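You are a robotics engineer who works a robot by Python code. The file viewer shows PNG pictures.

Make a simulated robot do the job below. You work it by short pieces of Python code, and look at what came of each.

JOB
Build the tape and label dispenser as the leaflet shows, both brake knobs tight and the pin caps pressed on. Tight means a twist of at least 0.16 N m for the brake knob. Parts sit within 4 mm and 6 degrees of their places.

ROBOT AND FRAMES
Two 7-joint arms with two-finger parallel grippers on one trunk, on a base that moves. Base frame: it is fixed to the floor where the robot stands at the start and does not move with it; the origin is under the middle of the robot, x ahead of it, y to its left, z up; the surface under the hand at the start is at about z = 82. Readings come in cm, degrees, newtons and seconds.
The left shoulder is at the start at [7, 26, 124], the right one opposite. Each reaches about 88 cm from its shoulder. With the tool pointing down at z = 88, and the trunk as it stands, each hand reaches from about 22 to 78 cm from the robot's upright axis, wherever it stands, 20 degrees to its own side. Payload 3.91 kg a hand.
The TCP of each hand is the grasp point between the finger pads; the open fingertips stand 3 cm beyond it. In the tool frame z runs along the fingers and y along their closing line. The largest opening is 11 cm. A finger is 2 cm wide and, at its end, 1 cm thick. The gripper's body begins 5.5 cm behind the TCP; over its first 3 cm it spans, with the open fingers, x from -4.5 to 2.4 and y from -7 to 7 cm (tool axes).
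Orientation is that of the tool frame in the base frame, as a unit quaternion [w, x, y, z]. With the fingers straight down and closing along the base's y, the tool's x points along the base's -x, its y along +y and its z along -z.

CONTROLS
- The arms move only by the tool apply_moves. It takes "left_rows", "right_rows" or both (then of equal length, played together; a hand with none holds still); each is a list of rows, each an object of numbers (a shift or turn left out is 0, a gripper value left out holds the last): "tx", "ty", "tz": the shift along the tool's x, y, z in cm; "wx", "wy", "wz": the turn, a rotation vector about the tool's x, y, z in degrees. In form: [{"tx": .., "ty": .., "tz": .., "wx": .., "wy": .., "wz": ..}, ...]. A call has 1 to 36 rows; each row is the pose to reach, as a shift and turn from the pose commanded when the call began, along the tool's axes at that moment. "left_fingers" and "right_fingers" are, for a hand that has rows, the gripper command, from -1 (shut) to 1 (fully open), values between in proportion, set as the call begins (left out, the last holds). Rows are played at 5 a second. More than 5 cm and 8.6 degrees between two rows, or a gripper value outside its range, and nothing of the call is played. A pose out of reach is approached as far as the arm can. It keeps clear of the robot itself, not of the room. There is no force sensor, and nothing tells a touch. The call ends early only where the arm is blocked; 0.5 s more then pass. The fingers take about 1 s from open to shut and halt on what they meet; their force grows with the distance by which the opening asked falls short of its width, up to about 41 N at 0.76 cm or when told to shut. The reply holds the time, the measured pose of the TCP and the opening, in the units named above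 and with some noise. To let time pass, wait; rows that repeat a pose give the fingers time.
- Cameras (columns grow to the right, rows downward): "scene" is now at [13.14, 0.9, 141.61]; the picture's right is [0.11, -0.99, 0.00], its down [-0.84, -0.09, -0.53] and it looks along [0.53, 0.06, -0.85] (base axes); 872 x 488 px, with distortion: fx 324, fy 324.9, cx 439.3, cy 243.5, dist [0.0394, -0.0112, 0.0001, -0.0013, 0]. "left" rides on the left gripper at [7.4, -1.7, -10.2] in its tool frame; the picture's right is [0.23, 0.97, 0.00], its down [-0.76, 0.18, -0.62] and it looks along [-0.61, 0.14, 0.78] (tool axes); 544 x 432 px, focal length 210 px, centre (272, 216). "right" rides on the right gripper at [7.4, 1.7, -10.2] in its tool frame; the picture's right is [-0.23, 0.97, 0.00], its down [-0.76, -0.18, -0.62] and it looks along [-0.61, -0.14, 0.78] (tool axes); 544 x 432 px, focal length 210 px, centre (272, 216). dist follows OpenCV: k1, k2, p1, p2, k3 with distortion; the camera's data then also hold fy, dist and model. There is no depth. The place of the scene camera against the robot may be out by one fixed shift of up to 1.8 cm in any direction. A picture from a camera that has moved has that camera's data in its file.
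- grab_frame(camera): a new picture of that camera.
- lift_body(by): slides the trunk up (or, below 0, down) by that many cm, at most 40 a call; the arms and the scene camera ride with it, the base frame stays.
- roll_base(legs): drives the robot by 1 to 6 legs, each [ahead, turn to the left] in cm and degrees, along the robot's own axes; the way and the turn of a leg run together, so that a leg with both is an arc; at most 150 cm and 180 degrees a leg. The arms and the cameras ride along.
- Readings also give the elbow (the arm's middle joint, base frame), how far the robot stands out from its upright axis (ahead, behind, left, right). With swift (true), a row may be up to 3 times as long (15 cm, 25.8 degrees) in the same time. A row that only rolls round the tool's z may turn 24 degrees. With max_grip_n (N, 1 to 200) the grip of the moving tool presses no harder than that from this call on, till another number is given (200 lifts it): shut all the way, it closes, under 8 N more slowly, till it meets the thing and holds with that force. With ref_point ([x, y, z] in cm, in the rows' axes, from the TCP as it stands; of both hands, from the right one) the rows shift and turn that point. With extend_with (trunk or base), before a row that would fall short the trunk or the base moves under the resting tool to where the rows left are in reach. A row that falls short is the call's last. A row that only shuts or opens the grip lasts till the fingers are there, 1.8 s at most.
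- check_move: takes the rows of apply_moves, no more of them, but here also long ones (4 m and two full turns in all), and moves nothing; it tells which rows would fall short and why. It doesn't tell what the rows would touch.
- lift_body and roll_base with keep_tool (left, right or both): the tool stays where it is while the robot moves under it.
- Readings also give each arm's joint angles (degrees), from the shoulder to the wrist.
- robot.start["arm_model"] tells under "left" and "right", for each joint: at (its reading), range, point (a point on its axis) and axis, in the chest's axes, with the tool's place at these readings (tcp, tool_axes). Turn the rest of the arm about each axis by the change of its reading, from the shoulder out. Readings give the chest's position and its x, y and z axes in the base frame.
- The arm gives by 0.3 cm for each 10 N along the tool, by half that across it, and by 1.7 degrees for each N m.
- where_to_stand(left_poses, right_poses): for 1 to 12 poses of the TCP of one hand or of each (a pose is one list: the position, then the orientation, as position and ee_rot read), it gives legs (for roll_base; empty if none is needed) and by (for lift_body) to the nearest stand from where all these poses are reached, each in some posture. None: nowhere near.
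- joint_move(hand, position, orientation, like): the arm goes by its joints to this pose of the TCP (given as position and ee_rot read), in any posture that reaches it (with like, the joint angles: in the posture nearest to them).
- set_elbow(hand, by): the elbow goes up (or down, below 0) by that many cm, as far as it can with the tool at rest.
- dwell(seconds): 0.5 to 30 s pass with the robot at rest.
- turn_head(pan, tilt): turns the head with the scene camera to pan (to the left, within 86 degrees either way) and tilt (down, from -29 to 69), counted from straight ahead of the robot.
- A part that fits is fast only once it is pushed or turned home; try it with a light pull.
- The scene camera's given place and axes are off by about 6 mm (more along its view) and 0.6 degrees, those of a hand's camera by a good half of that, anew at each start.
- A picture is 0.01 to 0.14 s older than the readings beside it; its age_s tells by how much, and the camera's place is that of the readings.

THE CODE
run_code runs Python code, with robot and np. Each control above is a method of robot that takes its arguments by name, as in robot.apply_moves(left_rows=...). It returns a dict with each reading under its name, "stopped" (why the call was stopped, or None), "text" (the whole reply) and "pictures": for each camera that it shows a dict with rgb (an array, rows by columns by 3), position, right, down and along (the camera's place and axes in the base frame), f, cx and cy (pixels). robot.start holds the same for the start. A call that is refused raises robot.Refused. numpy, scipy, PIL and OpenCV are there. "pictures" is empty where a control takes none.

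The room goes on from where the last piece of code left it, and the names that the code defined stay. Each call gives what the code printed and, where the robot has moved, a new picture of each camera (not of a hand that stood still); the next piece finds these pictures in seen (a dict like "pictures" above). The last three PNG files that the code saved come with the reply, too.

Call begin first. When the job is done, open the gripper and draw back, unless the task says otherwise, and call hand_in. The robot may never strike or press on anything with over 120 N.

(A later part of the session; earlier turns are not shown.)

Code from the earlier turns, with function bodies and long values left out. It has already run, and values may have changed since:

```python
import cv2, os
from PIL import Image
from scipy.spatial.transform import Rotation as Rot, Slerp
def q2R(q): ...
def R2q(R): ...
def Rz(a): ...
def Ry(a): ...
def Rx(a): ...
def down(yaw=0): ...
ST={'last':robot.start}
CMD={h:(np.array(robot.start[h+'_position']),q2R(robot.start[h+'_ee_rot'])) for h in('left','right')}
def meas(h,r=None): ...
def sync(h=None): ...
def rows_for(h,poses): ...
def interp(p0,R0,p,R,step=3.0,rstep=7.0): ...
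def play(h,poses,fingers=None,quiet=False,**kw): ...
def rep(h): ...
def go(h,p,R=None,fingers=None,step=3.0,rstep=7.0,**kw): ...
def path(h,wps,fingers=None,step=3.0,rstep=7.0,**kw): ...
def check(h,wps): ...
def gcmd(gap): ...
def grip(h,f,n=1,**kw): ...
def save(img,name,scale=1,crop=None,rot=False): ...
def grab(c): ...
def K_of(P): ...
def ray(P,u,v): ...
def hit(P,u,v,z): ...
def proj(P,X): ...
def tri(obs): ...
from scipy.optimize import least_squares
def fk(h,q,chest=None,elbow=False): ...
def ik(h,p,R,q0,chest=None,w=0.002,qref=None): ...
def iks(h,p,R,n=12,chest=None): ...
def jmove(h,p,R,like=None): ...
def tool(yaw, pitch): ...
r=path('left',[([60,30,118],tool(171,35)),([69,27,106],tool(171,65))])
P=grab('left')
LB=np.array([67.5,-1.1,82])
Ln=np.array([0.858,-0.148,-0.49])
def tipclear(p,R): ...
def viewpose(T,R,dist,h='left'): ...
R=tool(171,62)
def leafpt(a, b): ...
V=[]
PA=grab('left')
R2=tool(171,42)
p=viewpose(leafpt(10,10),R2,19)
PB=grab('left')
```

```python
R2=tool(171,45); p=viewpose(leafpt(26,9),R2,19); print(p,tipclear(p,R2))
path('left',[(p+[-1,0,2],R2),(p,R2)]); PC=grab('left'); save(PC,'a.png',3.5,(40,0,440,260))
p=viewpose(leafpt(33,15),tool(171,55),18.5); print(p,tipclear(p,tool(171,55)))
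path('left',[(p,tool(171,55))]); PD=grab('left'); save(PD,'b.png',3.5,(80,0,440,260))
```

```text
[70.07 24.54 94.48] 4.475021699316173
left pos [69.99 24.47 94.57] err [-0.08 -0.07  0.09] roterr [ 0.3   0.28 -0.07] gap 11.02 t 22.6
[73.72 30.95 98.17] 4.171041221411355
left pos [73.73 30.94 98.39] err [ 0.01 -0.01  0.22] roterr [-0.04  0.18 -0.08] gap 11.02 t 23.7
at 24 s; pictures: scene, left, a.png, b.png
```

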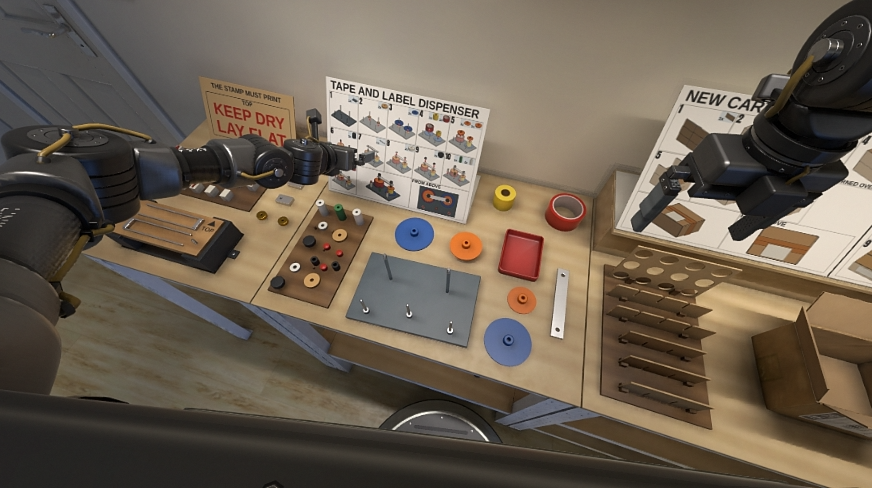

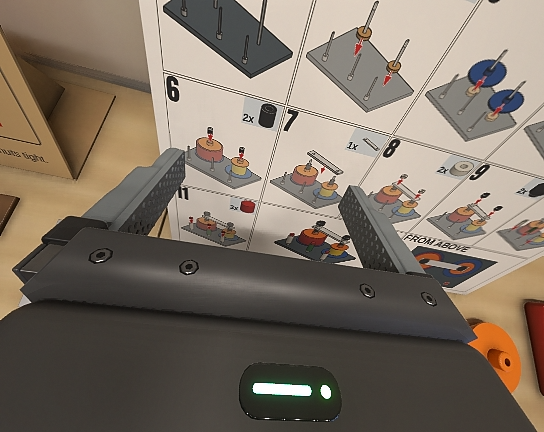

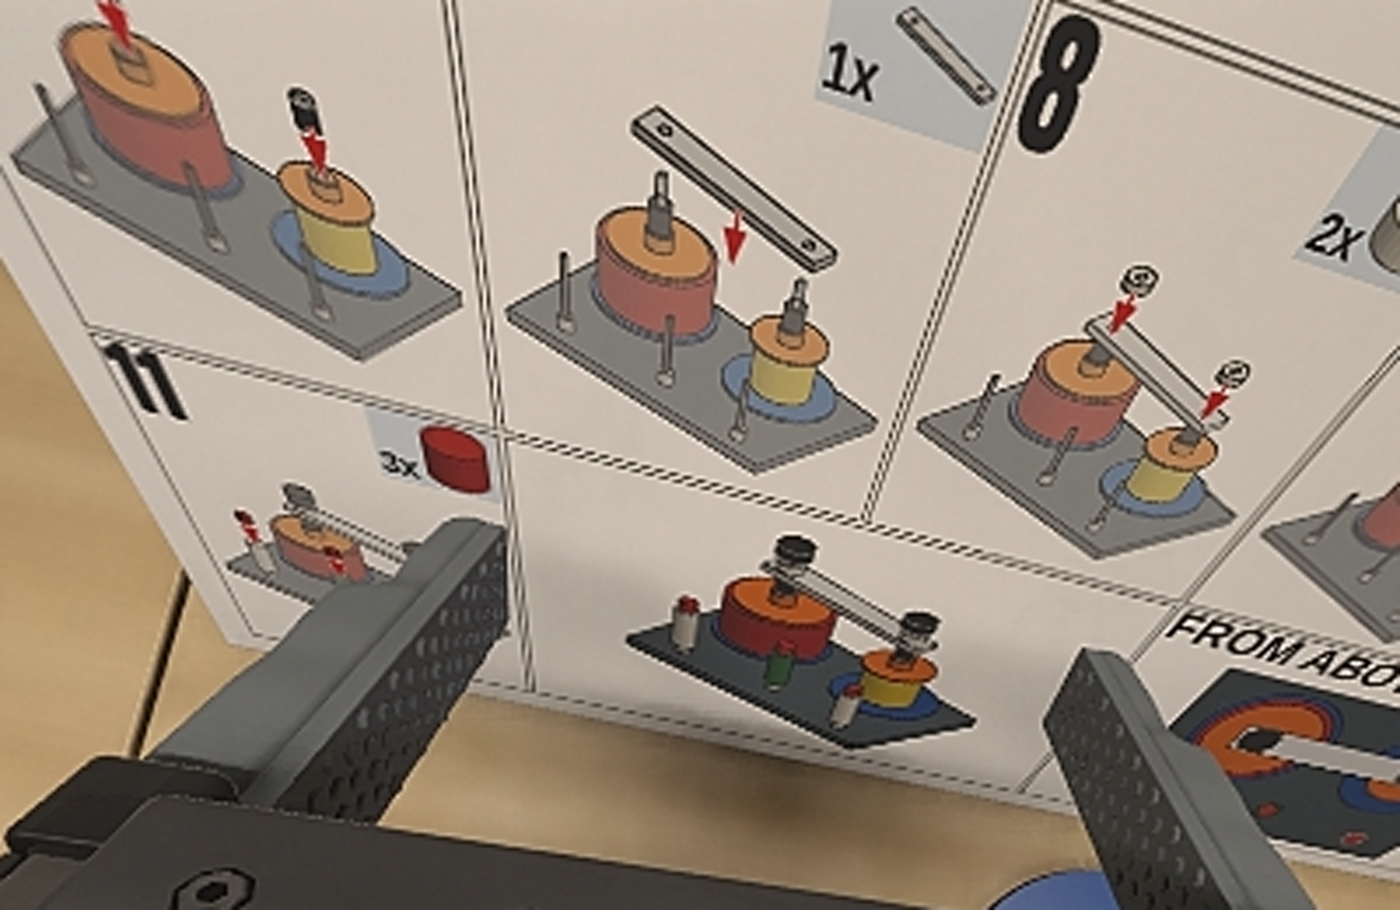

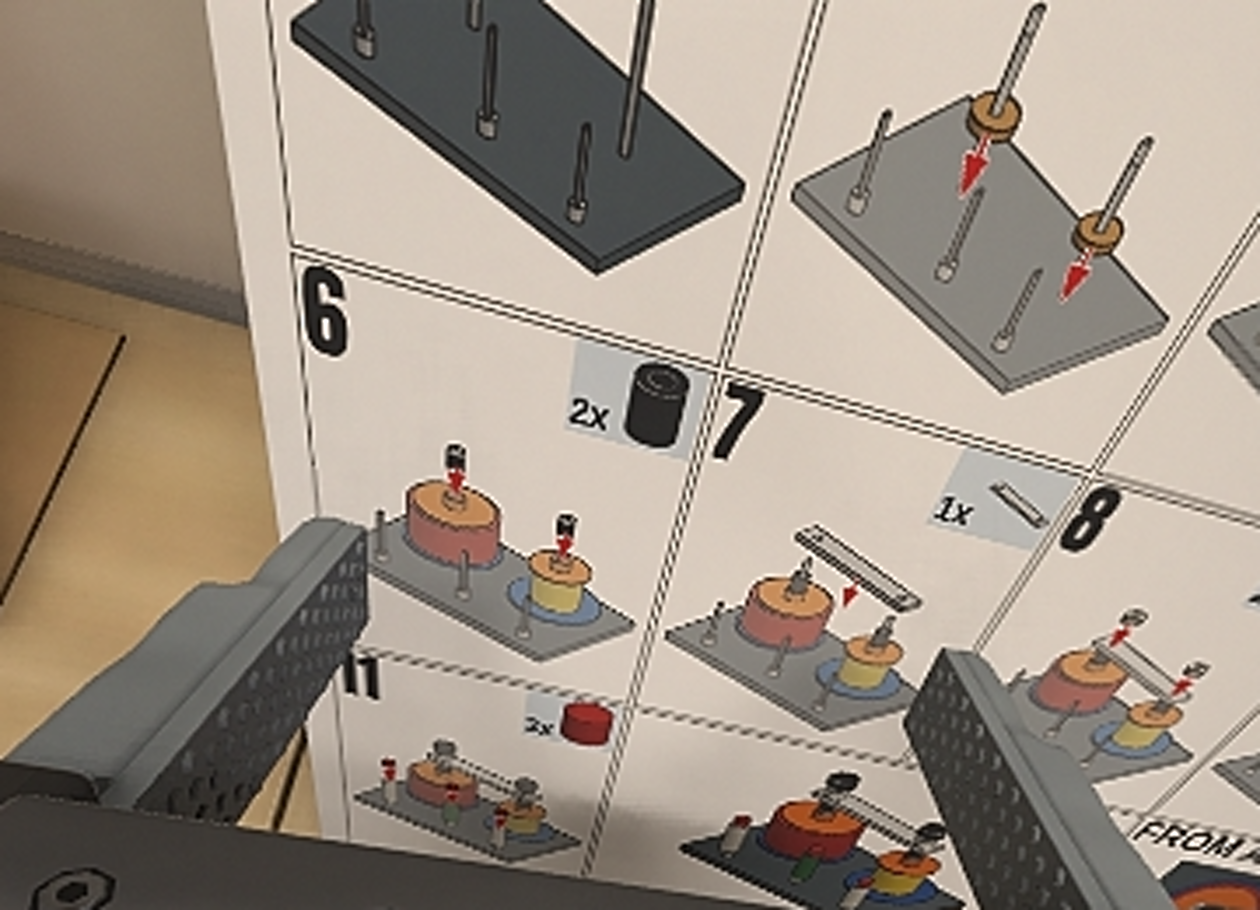

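```python
r=path('left',[([66,30,106],tool(171,35)),([52,33,103],down(171))]); print(r['left_joint angles'],r['left_elbow'])
for i in range(5):
    r=robot.grab_frame(camera='left'); P=r['pictures']['left']
    print(P['position'],np.array(P['right']).round(4).tolist(),np.array(P['along']).round(4).tolist(),P['age_s'])
print(r['text'])
save(P,'a.png',2.5,(0,0,544,300))
```

```text
left pos [ 52.04  32.9  103.  ] err [ 0.04 -0.1   0.  ] roterr [ 0.1  -0.24  0.05] gap 11.02 t 26.0
[86.6, 42.5, -105.0, 95.4, -72.9, -4.3, -46.3] [36.8, 49.18, 136.75]
[ 59.64  33.53 113.32] [0.0723, -0.9974, -0.0003] [-0.6171, -0.0445, -0.7856] 0.044
[ 59.64  33.53 113.32] [0.0723, -0.9974, -0.0003] [-0.6171, -0.0445, -0.7856] 0.044
[ 59.64  33.53 113.32] [0.0723, -0.9974, -0.0003] [-0.6171, -0.0445, -0.7856] 0.044
[ 59.64  33.53 113.32] [0.0723, -0.9974, -0.0003] [-0.6171, -0.0445, -0.7856] 0.044
[ 59.64  33.53 113.32] [0.0723, -0.9974, -0.0003] [-0.6171, -0.0445, -0.7856] 0.044
taken
at 26 s; pictures: scene, left, a.png
```

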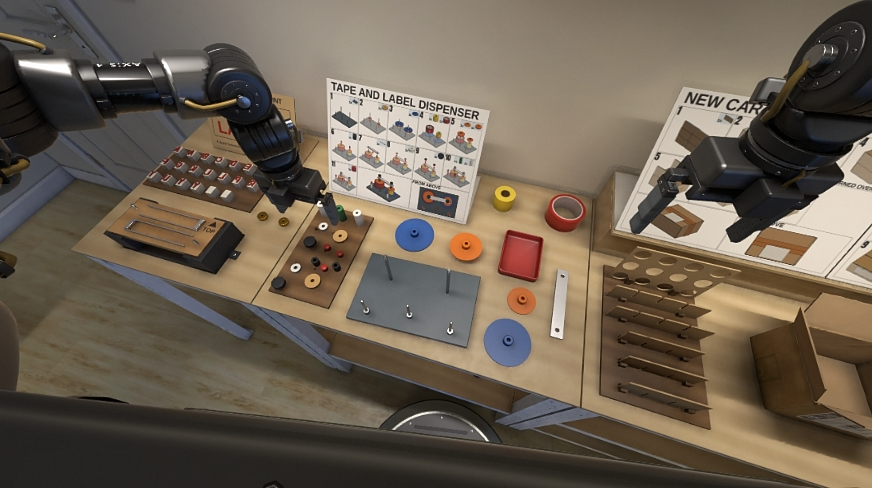

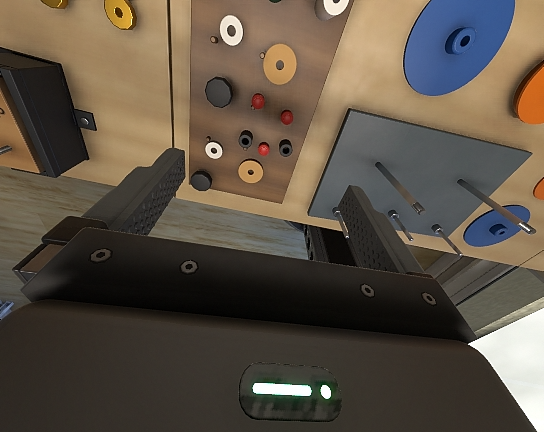

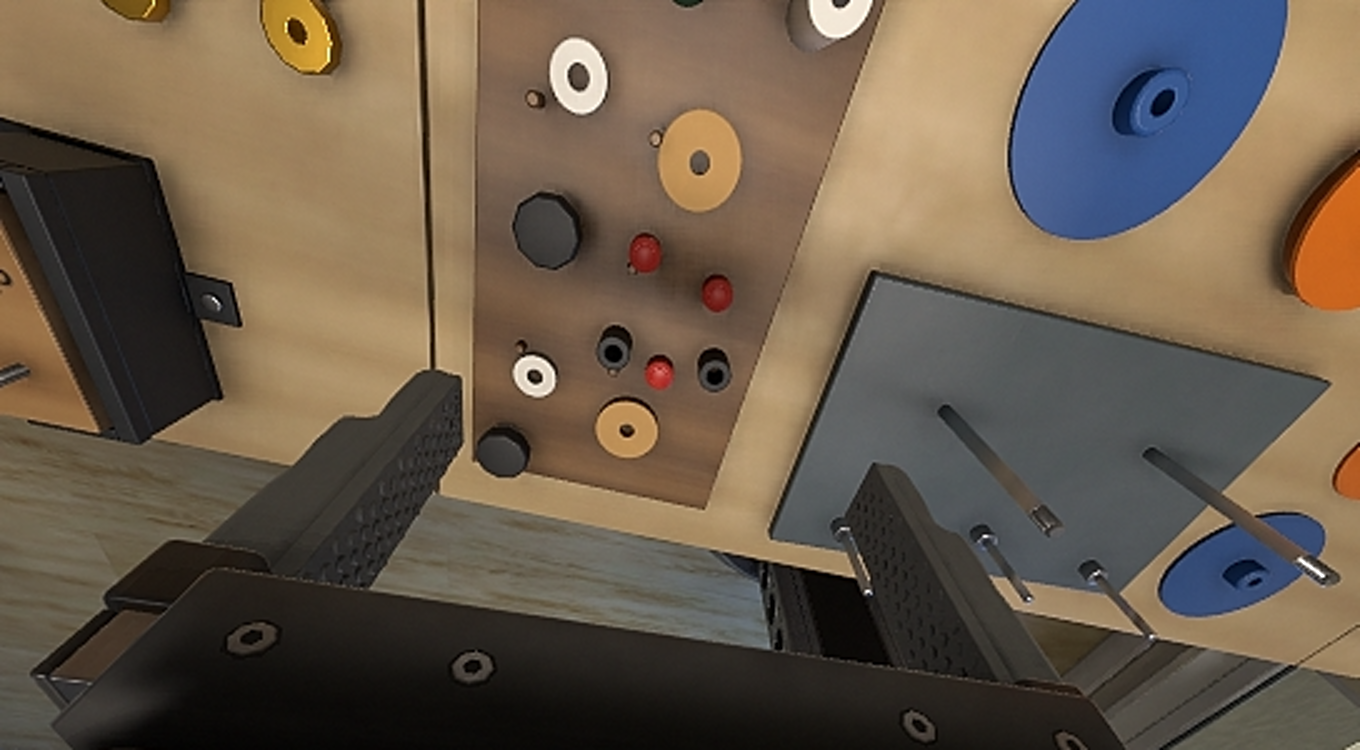

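```python
for i in range(6):
    r=robot.dwell(seconds=0.5); P=grab('left')
    print(r['left_position'],r['left_ee_rot'],P['position'],np.array(P['right']).round(4).tolist(),np.array(P['along']).round(4).tolist(),r['left_joint angles'],r['chest position'])
```

```text
[52.06, 32.9, 103.0] [-0.001, 0.997, -0.079, 0.001] [ 59.63  33.55 113.34] [0.0725, -0.9974, -0.0005] [-0.6196, -0.0446, -0.7837] [86.6, 42.4, -105.0, 95.2, -73.0, -4.2, -46.4] [0.05, -0.04, 139.44]
[51.99, 32.88, 102.99] [-0.001, 0.997, -0.079, 0.001] [ 59.67  33.59 113.28] [0.0731, -0.9973, 0.0005] [-0.6195, -0.0457, -0.7837] [86.6, 42.5, -105.0, 95.4, -73.0, -4.3, -46.3] [0.05, -0.05, 139.44]
[52.01, 32.88, 102.97] [-0.001, 0.997, -0.079, 0.001] [ 59.69  33.59 113.26] [0.0731, -0.9973, 0.0005] [-0.6197, -0.0458, -0.7835] [86.6, 42.4, -105.0, 95.4, -73.0, -4.3, -46.3] [0.06, -0.06, 139.44]
[52.01, 32.88, 102.97] [-0.001, 0.997, -0.079, 0.001] [ 59.69  33.59 113.26] [0.073, -0.9973, 0.0005] [-0.6197, -0.0457, -0.7835] [86.6, 42.4, -105.0, 95.4, -73.0, -4.3, -46.3] [0.06, -0.05, 139.44]
[52.01, 32.88, 102.98] [-0.001, 0.997, -0.079, 0.001] [ 59.69  33.59 113.27] [0.073, -0.9973, 0.0005] [-0.6196, -0.0457, -0.7835] [86.6, 42.4, -105.0, 95.4, -73.0, -4.3, -46.3] [0.05, -0.05, 139.44]
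[52.01, 32.88, 102.98] [-0.001, 0.997, -0.079, 0.001] [ 59.69  33.59 113.27] [0.073, -0.9973, 0.0005] [-0.6196, -0.0457, -0.7836] [86.6, 42.4, -105.0, 95.4, -73.0, -4.3, -46.3] [0.05, -0.05, 139.44]
at 29 s; pictures: scene
```

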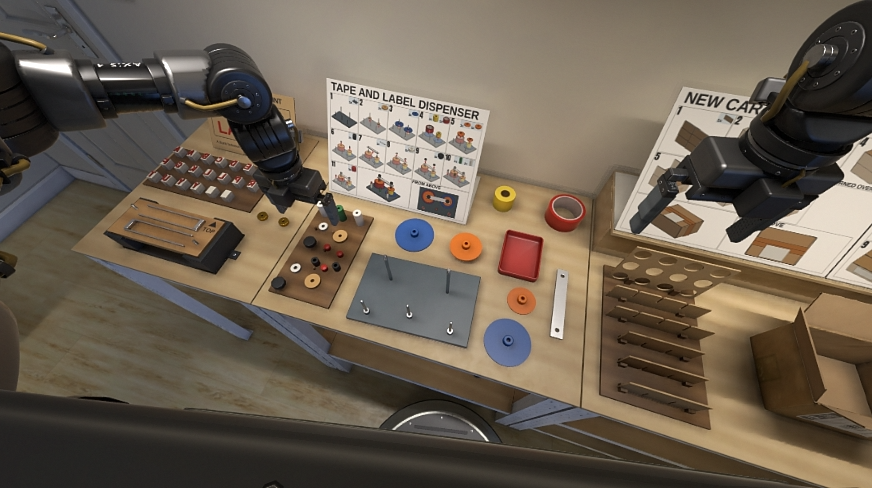

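```python
VIEWS={'left':[],'right':[]}
def snap(h,wait=0.6,keep=True):
    if wait:
        r=robot.dwell(seconds=wait); ST['last']=r
    P=dict(grab(h)); P['cmd']=(CMD[h][0].copy(),CMD[h][1].copy()); P['meas']=meas(h); P['q']=ST['last'][h+'_joint angles']; P['chest']=ST['last']['chest position']; P['hand']=h; P['gap']=ST['last'][h+'_finger_gap']
    if keep: VIEWS[h].append(P)
    return P
def aim(h,T,R,dist): return viewpose(T,R,dist,h)
def sheet(Ps,name,cols=3,crop=(0,0,544,300),scale=1):
    ims=[cv2.resize(np.ascontiguousarray(P['rgb'][crop[1]:crop[3],crop[0]:crop[2]]),None,fx=scale,fy=scale,interpolation=cv2.INTER_CUBIC) for P in Ps]
    while len(ims)%cols: ims.append(np.zeros_like(ims[0]))
    Image.fromarray(np.vstack([np.hstack(ims[i:i+cols]) for i in range(0,len(ims),cols)])).save(name)
snap('left')
TB=np.array([51,34,83.])
plan=[(171,0,25),(135,0,26),(90,0,26),(45,0,27),(90,20,27),(171,20,27),(171,-20,27),(215,0,26),(260,0,26),(260,20,27),(215,-15,27)]
wps=[(aim('left',TB,tool(y,p),d),tool(y,p)) for y,p,d in plan]
for w in wps: print(w[0])
check('left',wps[:6])
```

```text
[51.89 34.16 96.31]
[52.11 33.43 97.25]
[51.38 32.82 97.25]
[50.25 32.6  98.19]
[51.46 37.77 97.8 ]
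[47.35 35.05 97.8 ]
[57.61 33.42 96.76]
[51.75 34.99 97.25]
[50.83 35.23 97.25]
[49.89 30.36 97.8 ]
[55.16 37.47 97.28]
every row is in reach
at 30 s; pictures: scene
```

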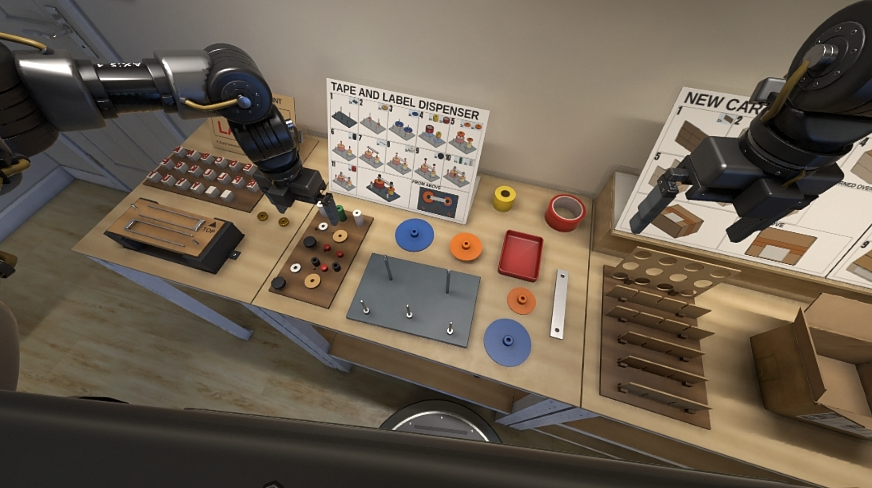

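```python
plan=[(171,0,25),(135,0,26),(95,0,26),(65,0,27),(95,20,27),(171,20,27),(171,-20,27),(215,0,26),(260,0,26),(260,20,27),(215,-15,27)]
for y,p,d in plan:
    R=tool(y,p); r=go('left',aim('left',TB,R,d),R); snap('left')
sheet(VIEWS['left'],'a.png')
print(r['left_joint angles'])
```

```text
left pos [52.04 34.22 96.31] err [ 0.15  0.06 -0.  ] roterr [ 0.11 -0.12 -0.06] gap 11.02 t 30.7
left pos [52.12 33.41 97.22] err [ 0.01 -0.02 -0.03] roterr [-0.11  0.04 -0.18] gap 11.02 t 32.9
left pos [51.56 32.85 97.23] err [ 0.08 -0.   -0.02] roterr [ 0.25 -0.07 -0.06] gap 11.02 t 35.2
left pos [50.77 32.41 98.26] err [-0.01 -0.02  0.07] roterr [ 0.06 -0.1  -0.16] gap 11.02 t 37.2
left pos [51.26 37.86 97.93] err [0.13 0.06 0.13] roterr [ 0.11  0.21 -0.1 ] gap 11.02 t 39.5
left pos [47.21 34.99 97.78] err [-0.14 -0.06 -0.02] roterr [-0.17 -0.08  0.01] gap 11.02 t 42.8
left pos [57.54 33.37 96.67] err [-0.07 -0.05 -0.09] roterr [-0.08 -0.12  0.04] gap 11.02 t 45.3
left pos [51.81 34.85 97.23] err [ 0.06 -0.14 -0.02] roterr [-0.11 -0.03  0.38] gap 11.02 t 47.9
left pos [50.9  35.39 97.19] err [ 0.07  0.16 -0.06] roterr [ 0.   -0.    0.02] gap 11.02 t 50.3
left pos [49.86 30.4  97.93] err [-0.03  0.04  0.13] roterr [ 0.17 -0.16  0.09] gap 11.02 t 52.0
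left pos [55.24 37.54 97.3 ] err [0.08 0.07 0.02] roterr [0.13 0.11 0.09] gap 11.02 t 54.9
[87.1, 33.2, -125.6, 64.0, -60.4, 27.1, -21.1]
at 56 s; pictures: scene, left, a.png
```

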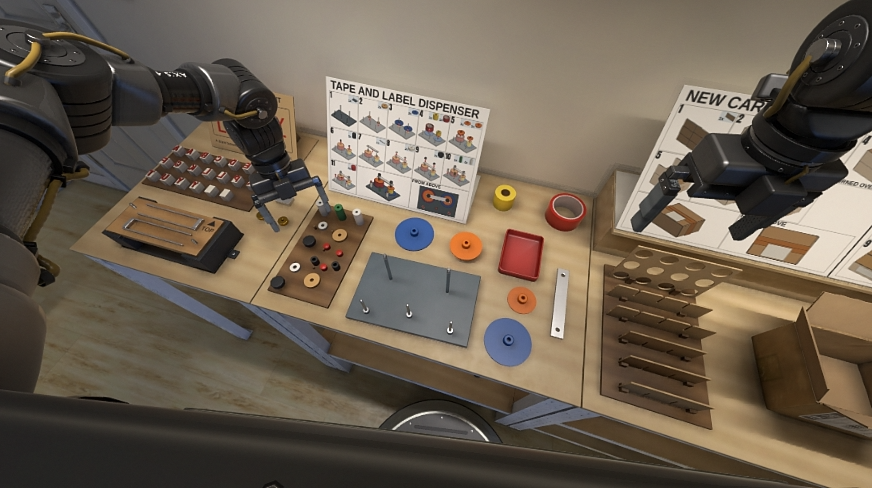

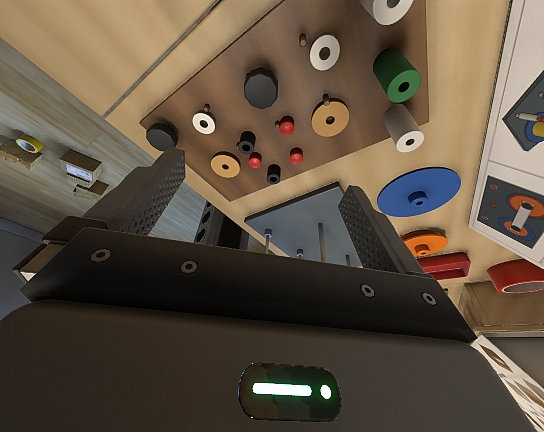

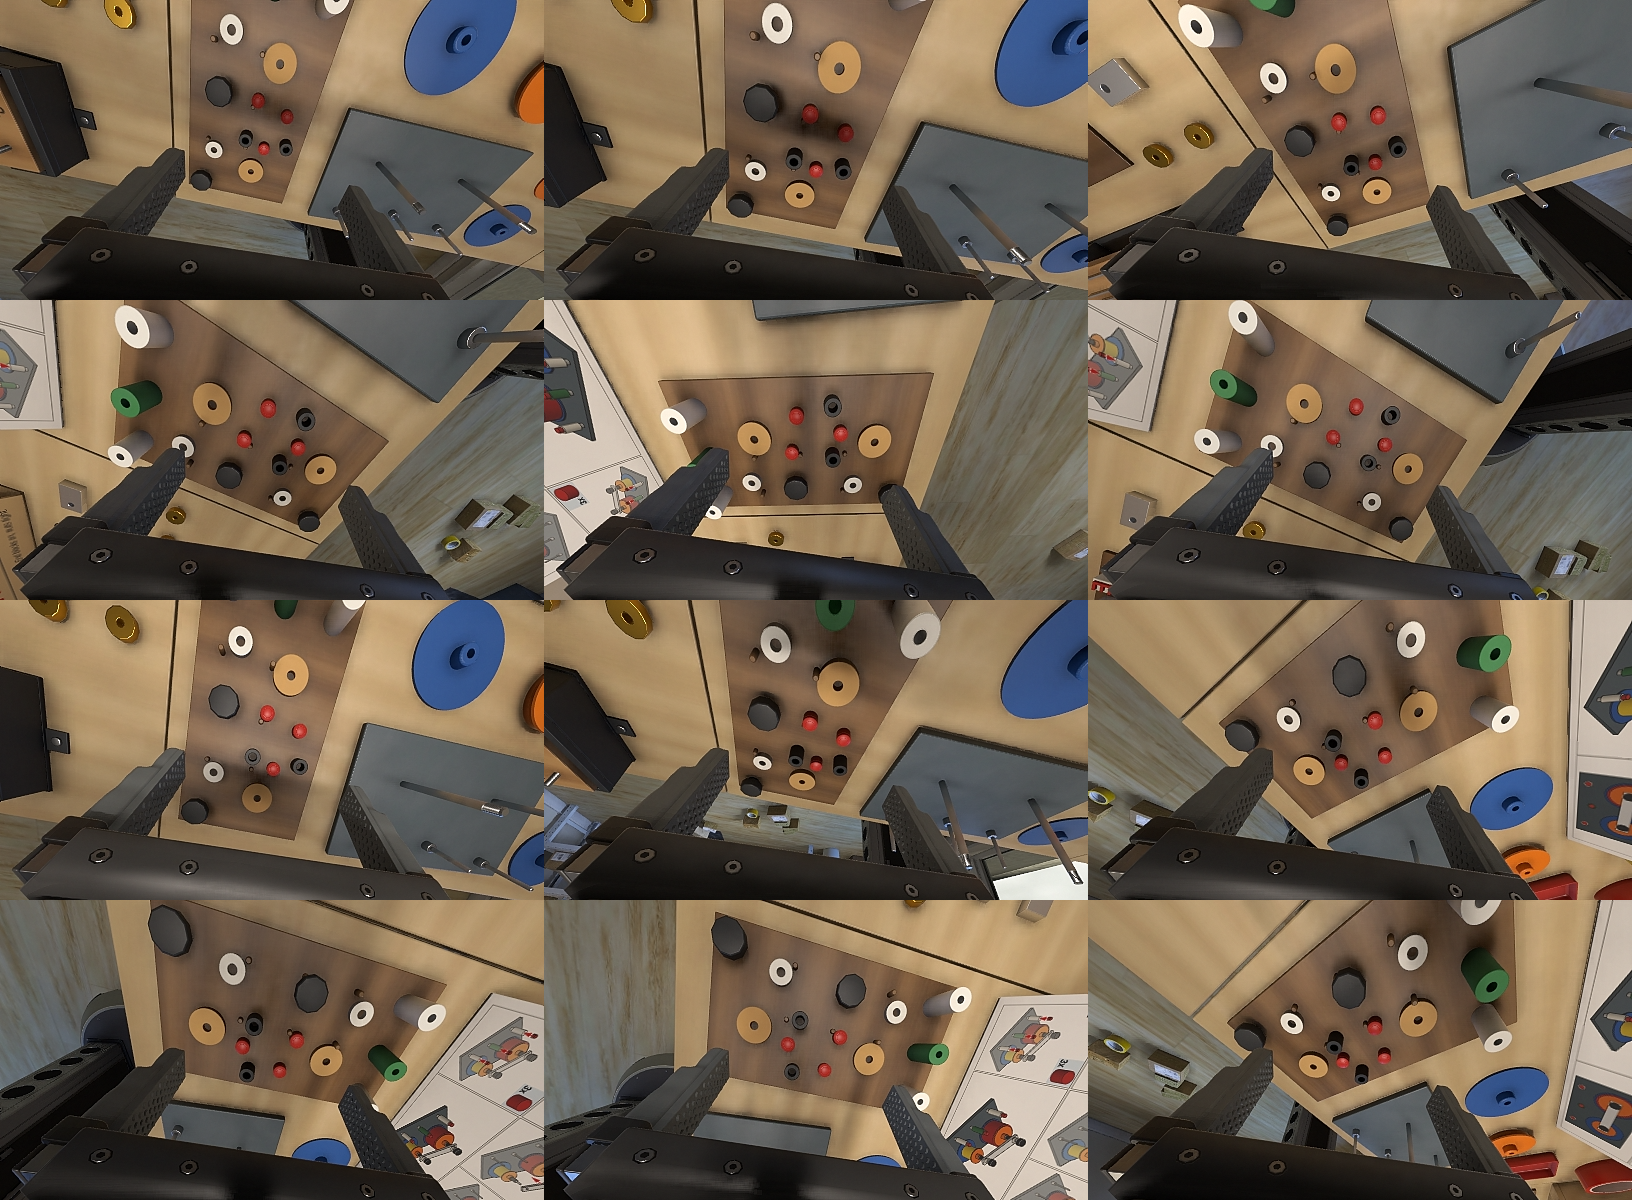

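```python
VL=VIEWS['left']
def sh(i,u,v): return (VL[i],u-544*(i%3),v-300*(i//3))
pk={'w1':[(0,231,30),(1,777,22),(4,751,483),(8,1411,639),(9,362,1014)],
'w2':[(0,214,150),(1,755,171),(4,853,485),(8,1288,719),(9,232,969)],
'c1':[(0,280,65),(1,839,68),(4,754,440),(8,1419,711),(9,326,1061)],
'c2':[(0,251,172),(1,799,195),(4,875,442),(8,1309,772),(9,207,1027)],
'k1':[(0,218,92),(1,759,103),(4,796,489),(8,1349,677),(9,311,994)],
'k2':[(0,201,181),(1,740,206),(8,1241,737),(9,171,930)],
'r1':[(0,258,101),(1,810,114),(4,793,453),(8,1375,720),(9,296,1040)],
'r2':[(0,287,117),(1,846,133),(4,796,416),(8,1385,757),(9,280,1071)],
'r3':[(0,264,149),(1,816,170),(4,841,434),(8,1341,763),(9,243,1047)],
's1':[(0,245,141),(1,794,161),(4,833,459),(8,1333,743),(9,254,1027)],
's2':[(0,286,149),(1,843,171),(4,833,406),(8,1361,781),(9,247,1073)],
'g':[(3,125,403),(5,1223,384),(8,1495,654),(9,395,1072)],
'wr1':[(3,120,457),(5,1207,441),(9,433,1018),(2,1195,26)],
'wr2':[(3,131,328),(5,1243,317),(8,1505,719),(4,674,421)]}
X0={}
for n,o in pk.items():
    X,e=tri([sh(*a) for a in o]); X0[n]=X; print(n,X,np.round(e,2))
save(VL[11],'a.png',4,(120,0,440,220)); save(VL[7],'b.png',4,(150,0,440,220))
```

```text
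w1 [61.1  37.94 82.06] [0.32 0.22 0.42 0.24 0.39]
w2 [46.92 41.32 82.06] [0.29 0.15 0.41 0.32 0.42]
c1 [58.31 32.22 82.14] [0.29 0.17 0.38 0.16 0.42]
c2 [43.69 35.63 82.17] [0.31 0.2  0.35 0.35 0.37]
k1 [54.92 39.74 83.02] [0.32 0.26 0.4  0.31 0.41]
k2 [41.76 43.81 83.  ] [0.37 0.21 0.38 0.23]
r1 [54.12 34.76 82.22] [0.32 0.14 0.28 0.19 0.43]
r2 [52.47 30.65 82.38] [0.4  0.15 0.4  0.33 0.36]
r3 [47.76 33.67 82.41] [0.34 0.13 0.31 0.29 0.39]
s1 [49.14 36.31 83.31] [0.38 0.15 0.41 0.28 0.4 ]
s2 [48.19 30.38 82.96] [0.37 0.07 0.38 0.32 0.3 ]
g [64.78 33.1  86.75] [0.39 0.44 0.29 0.42]
wr1 [65.88 38.61 86.94] [0.21 0.4  0.44 0.31]
wr2 [63.82 27.61 86.94] [0.34 0.36 0.46 0.12]
at 56 s; pictures: a.png, b.png
```

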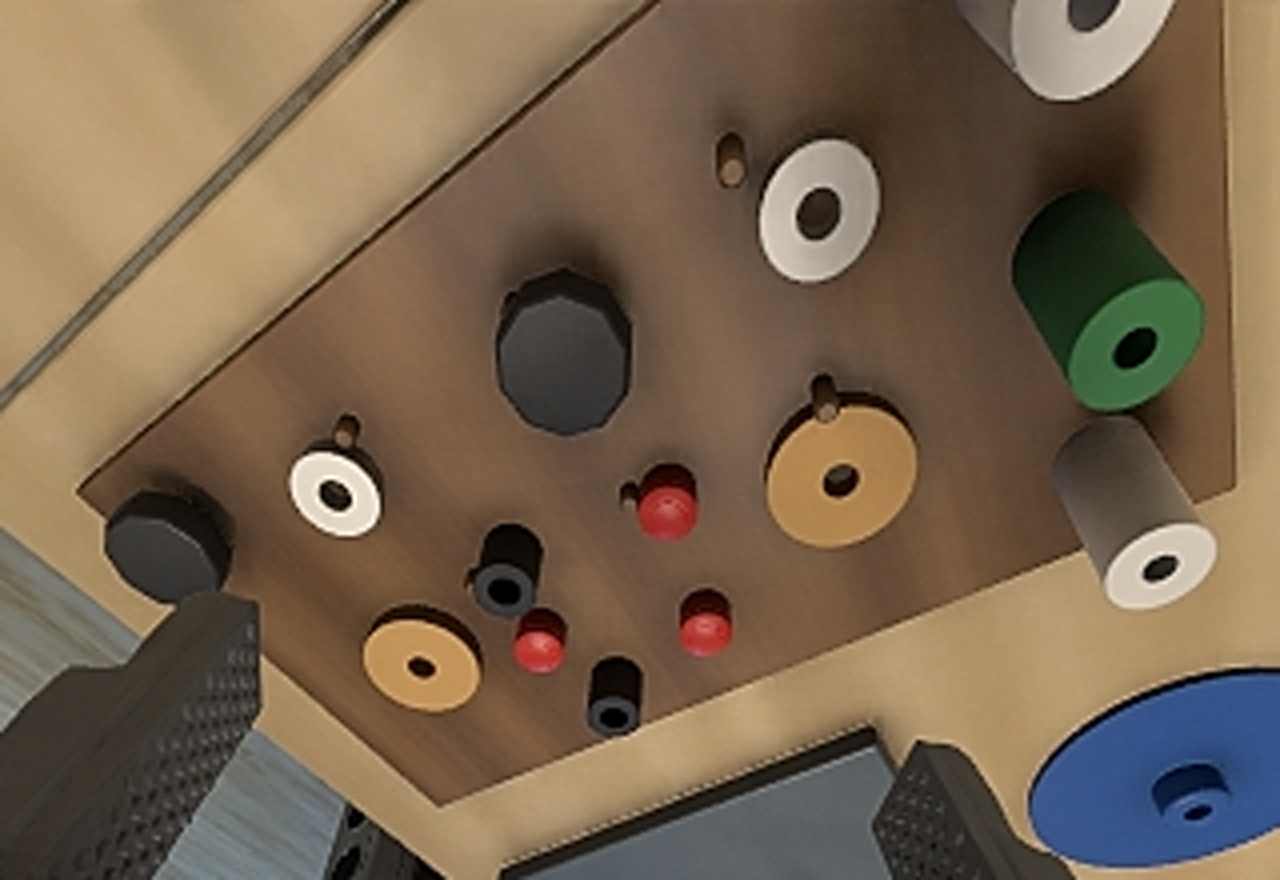

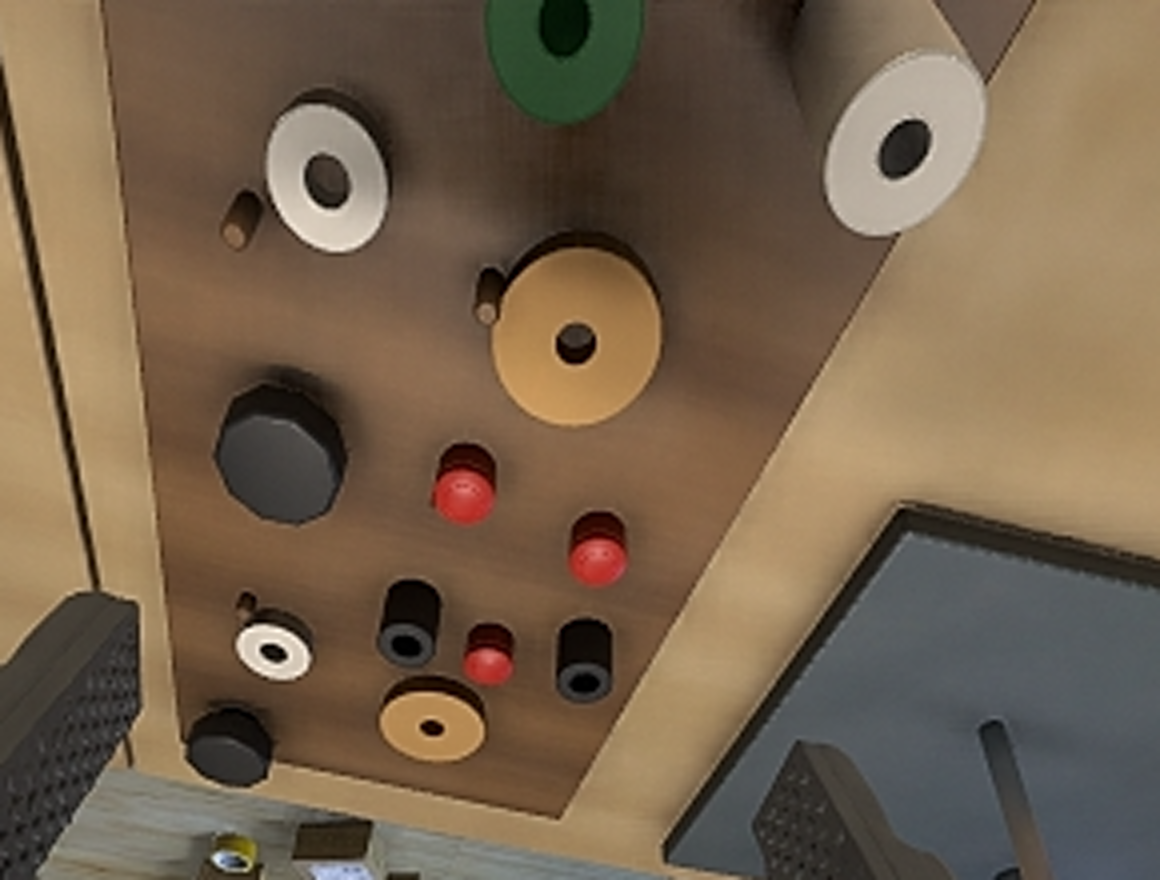

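```python
from scipy.ndimage import map_coordinates, gaussian_filter
CAL={'left':np.zeros(7),'right':np.zeros(7)}  # rotvec(deg, cam axes), shift (cm, cam axes), df
def cor(P,c=None,dv=None):
    if 'hand' not in P: return P
    if c is None: c=CAL[P['hand']]
    A=np.stack([P['right'],P['down'],P['along']],1); U,_,Vt=np.linalg.svd(A); A=U@Vt
    pos=np.array(P['position'])+A@c[3:6]; A=A@Rot.from_rotvec(c[:3],degrees=True).as_matrix()
    if dv is None: dv=P.get('dv')
    if dv is not None:
        pos=pos+dv[3:6]; A=Rot.from_rotvec(dv[:3],degrees=True).as_matrix()@A
    Q=dict(rgb=P['rgb'],position=pos,right=A[:,0],down=A[:,1],along=A[:,2],f=P['f']+c[6],cx=P['cx']-0.5,cy=P['cy']-0.5)
    return Q
MASK={}
m=np.zeros((432,544),np.uint8)
cv2.fillPoly(m,[np.array([(0,260),(50,215),(80,210),(135,160),(170,143),(190,148),(190,195),(155,230),(350,255),(334,205),(345,180),(362,182),(440,270),(480,335),(544,400),(544,432),(0,432)])],1)
MASK['left']=m; MASK['right']=m[:,::-1].copy()
def circ(C,r,th): return np.array(C)[None]+r*np.stack([np.cos(th),np.sin(th),0*th],1)
def find_edges(Q,X,Xn,rng=3.0,mask=None,pol=0,minm=6):
    # X: model points, Xn: points displaced along the outward normal ; returns index, pixel, normal
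    uv=proj(Q,X); n=Xn(uv) if callable(Xn) else None
    img=Q['rgb'].astype(float)
    s=np.arange(-rng-1,rng+1.01,0.25)
    pts=uv[:,None]+n[:,None]*s[None,:,None]
    prof=np.stack([map_coordinates(img[...,k],[pts[...,1],pts[...,0]],order=1,mode='nearest') for k in range(3)],-1)
    g=prof[:,4:]-prof[:,:-4]; sg=s[2:-2]
    mag=np.linalg.norm(g,axis=-1)
    if pol: mag=mag*(np.sign(g.sum(-1))==pol)
    mag=gaussian_filter(mag,(0,1.2)); out=[]
    H,W=img.shape[:2]
    for i in range(len(uv)):
        j=int(np.argmax(mag[i]))
        if j<2 or j>len(sg)-3 or mag[i,j]<minm: continue
        lo,hi=max(0,j-5),min(len(sg),j+6); w=np.maximum(mag[i,lo:hi]-0.5*mag[i,j],0); d=(w*sg[lo:hi]).sum()/w.sum()
        p=uv[i]+n[i]*d
        if not(3<p[0]<W-4 and 3<p[1]<H-4): continue
        if mask is not None and mask[int(p[1]),int(p[0])]: continue
        out.append((i,*p,*n[i],mag[i,j]))
    return np.array(out).reshape(-1,6)
def circ_edges(Q,C,r,rng=3,mask=None,pol=0,N=36,minm=6,arc=None):
    th=np.linspace(0,2*np.pi,N,endpoint=False)
    X=circ(C,r,th)
    if ((X-Q['position'])@Q['along']).min()<2: return np.zeros((0,6))
    def nrm(uv):
        t=proj(Q,circ(C,r,th+0.01))-uv; t/=np.linalg.norm(t,axis=1)[:,None]; n=np.stack([t[:,1],-t[:,0]],1)
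        c=proj(Q,C)[0]; return n*np.sign(((uv-c)*n).sum(1))[:,None]
    e=find_edges(Q,X,nrm,rng,mask,pol,minm)
    if len(e): e[:,0]=th[e[:,0].astype(int)]
    return e
# stage 1: from picked centres
names=list(pk)
def f1(x):
    c=np.r_[x[:6],0]; res=[]
    for k,n in enumerate(names):
        for a in pk[n]:
            P,u,v=sh(*a); res+=list(proj(cor(P,c),x[6+3*k:9+3*k])[0]-[u,v])
    return np.r_[res,x[:3]/0.5,x[3:6]/0.4]
s=least_squares(f1,np.r_[np.zeros(6),np.concatenate([X0[n] for n in names])],loss='soft_l1')
print(s.x[:6],np.sqrt(np.mean(s.fun**2))); CAL['left'][:6]=s.x[:6]
for k,n in enumerate(names): X0[n]=s.x[6+3*k:9+3*k]; print(n,X0[n])
def draw(Q,circles,scale=4,crop=(0,0,544,300),name='a.png',pts=()):
    a=cv2.resize(np.ascontiguousarray(Q['rgb'][crop[1]:crop[3],crop[0]:crop[2]]),None,fx=scale,fy=scale,interpolation=cv2.INTER_CUBIC)
    def T(uv): return (uv-np.array(crop[:2])+0.5)*scale-0.5
    for c in circles:
        for p in T(proj(Q,circ(c[0],c[1],np.linspace(0,2*np.pi,28,endpoint=False)))): cv2.circle(a,(int(round(p[0])),int(round(p[1]))),1,c[2] if len(c)>2 else (0,255,255),-1)
    for X in pts:
        p=T(proj(Q,X))[0]; cv2.drawMarker(a,(int(round(p[0])),int(round(p[1]))),(255,0,255),cv2.MARKER_CROSS,12,1)
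    if name: Image.fromarray(a).save(name)
    return a
RAD={'w1':(1.3,.45),'w2':(1.3,.45),'c1':(2.0,.45),'c2':(2.0,.45),'g':(1.2,.35),'wr1':(1.2,.35),'wr2':(1.2,.35)}
draw(cor(VL[11]),[(X0[n],r) for n in RAD for r in RAD[n]],4,(120,0,440,220))
```

```text
[-0.33  0.35  0.35  0.06  0.25  0.29] 0.7675879802924482
w1 [60.53 37.52 83.62]
w2 [47.17 40.71 83.59]
c1 [57.92 32.14 83.7 ]
c2 [44.13 35.36 83.73]
k1 [54.71 39.22 84.53]
k2 [42.29 43.1  84.13]
r1 [53.98 34.52 83.75]
r2 [52.42 30.66 83.92]
r3 [47.97 33.5  83.97]
s1 [49.27 35.99 84.78]
s2 [48.38 30.42 84.47]
g [63.95 33.19 87.97]
wr1 [65.08 38.41 87.87]
wr2 [62.99 27.99 87.91]
at 56 s; pictures: a.png
```

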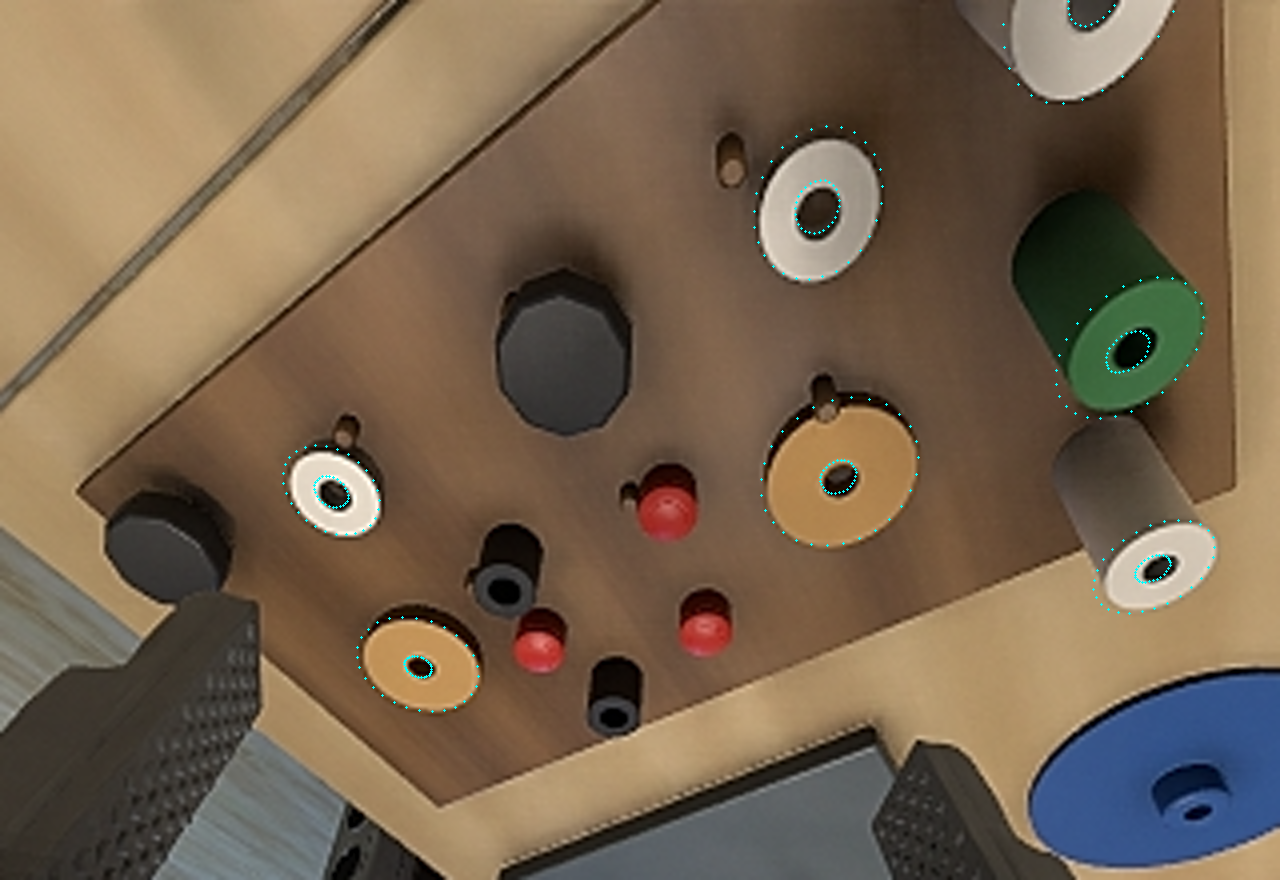

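```python
def shc(i,u,v): return (cor(VL[i]),u-544*(i%3),v-300*(i//3))
print('sp1 top',tri([shc(0,421,211),shc(1,1023,260),shc(6,503,811),shc(7,968,866)]))
print('sp1 bot',tri([shc(0,378,165),shc(1,953,194),shc(6,403,785),shc(7,942,786),shc(2,1536,82)]))
print('sp2 top',tri([shc(0,533,232),shc(7,1080,882)]))
TP=np.array([47,12,84.])
plan=[(np.array([52,28,108.]),tool(215,0)),(np.array([50,20,106.]),tool(171,0)),(np.array([48,12,105.]),tool(171,0)),(np.array([47,18,104.]),tool(110,0)),(np.array([47,6,104.]),tool(90,0)),(np.array([56,8,104.]),tool(140,0)),(np.array([56,12,104.]),tool(215,0)),(np.array([46,8,104.]),tool(260,0)),(np.array([44,18,104.]),tool(270,10)),(np.array([40,20,104.]),tool(200,25)),(np.array([44,30,110.]),tool(171,25)),(np.array([50,40,110.]),tool(130,15))]
for p,R in plan:
    r=go('left',p,R); snap('left')
sheet(VIEWS['left'][12:],'a.png')
print(r['left_joint angles'])
```

```text
sp1 top (array([46.72, 16.16, 95.43]), [0.089433468368354, 0.09183009681311068, 0.12300347689858163, 0.05117763311784419])
sp1 bot (array([46.8 , 16.49, 84.48]), [0.1267091031130643, 0.5007306689922496, 0.2295896551578271, 0.17041052149139269, 0.5019115520492591])
sp2 top (array([44.58,  1.26, 95.38]), [0.007377217520189989, 0.007377217520217477])
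left pos [ 51.89  27.93 107.95] err [-0.11 -0.07 -0.05] roterr [-0.11 -0.03  0.17] gap 11.02 t 57.8
left pos [ 49.92  19.87 106.13] err [-0.08 -0.13  0.13] roterr [ 0.23 -0.02 -0.29] gap 11.02 t 60.3
left pos [ 47.98  12.15 105.  ] err [-0.02  0.15  0.  ] roterr [ 0.12  0.11 -0.06] gap 11.02 t 62.7
left pos [ 46.96  18.15 103.94] err [-0.04  0.15 -0.06] roterr [ 0.19 -0.13 -0.05] gap 11.02 t 65.6
left pos [ 47.07   6.06 103.87] err [ 0.07  0.06 -0.13] roterr [0.08 0.08 0.  ] gap 11.02 t 67.7
left pos [ 56.01   8.05 104.01] err [0.01 0.05 0.01] roterr [ 0.07 -0.15 -0.24] gap 11.02 t 70.4
left pos [ 56.12  11.97 103.98] err [ 0.12 -0.03 -0.02] roterr [-0.07 -0.14 -0.09] gap 11.02 t 73.8
left pos [ 46.     7.93 104.04] err [ 0.   -0.07  0.04] roterr [-0.03 -0.32 -0.14] gap 11.02 t 76.2
left pos [ 43.91  17.88 103.97] err [-0.09 -0.12 -0.03] roterr [ 0.14 -0.26  0.22] gap 11.02 t 78.2
left pos [ 39.95  19.89 104.1 ] err [-0.05 -0.11  0.1 ] roterr [-0.01 -0.09 -0.2 ] gap 11.02 t 81.5
left pos [ 43.91  29.9  110.26] err [-0.09 -0.1   0.26] roterr [0.1 0.1 0.1] gap 11.02 t 83.7
left pos [ 50.04  40.13 110.05] err [0.04 0.13 0.05] roterr [-0.48  0.   -0.07] gap 11.02 t 86.3
[105.6, 61.4, -120.9, 107.1, -56.4, 4.0, -95.3]
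at 87 s; pictures: scene, left, a.png
```

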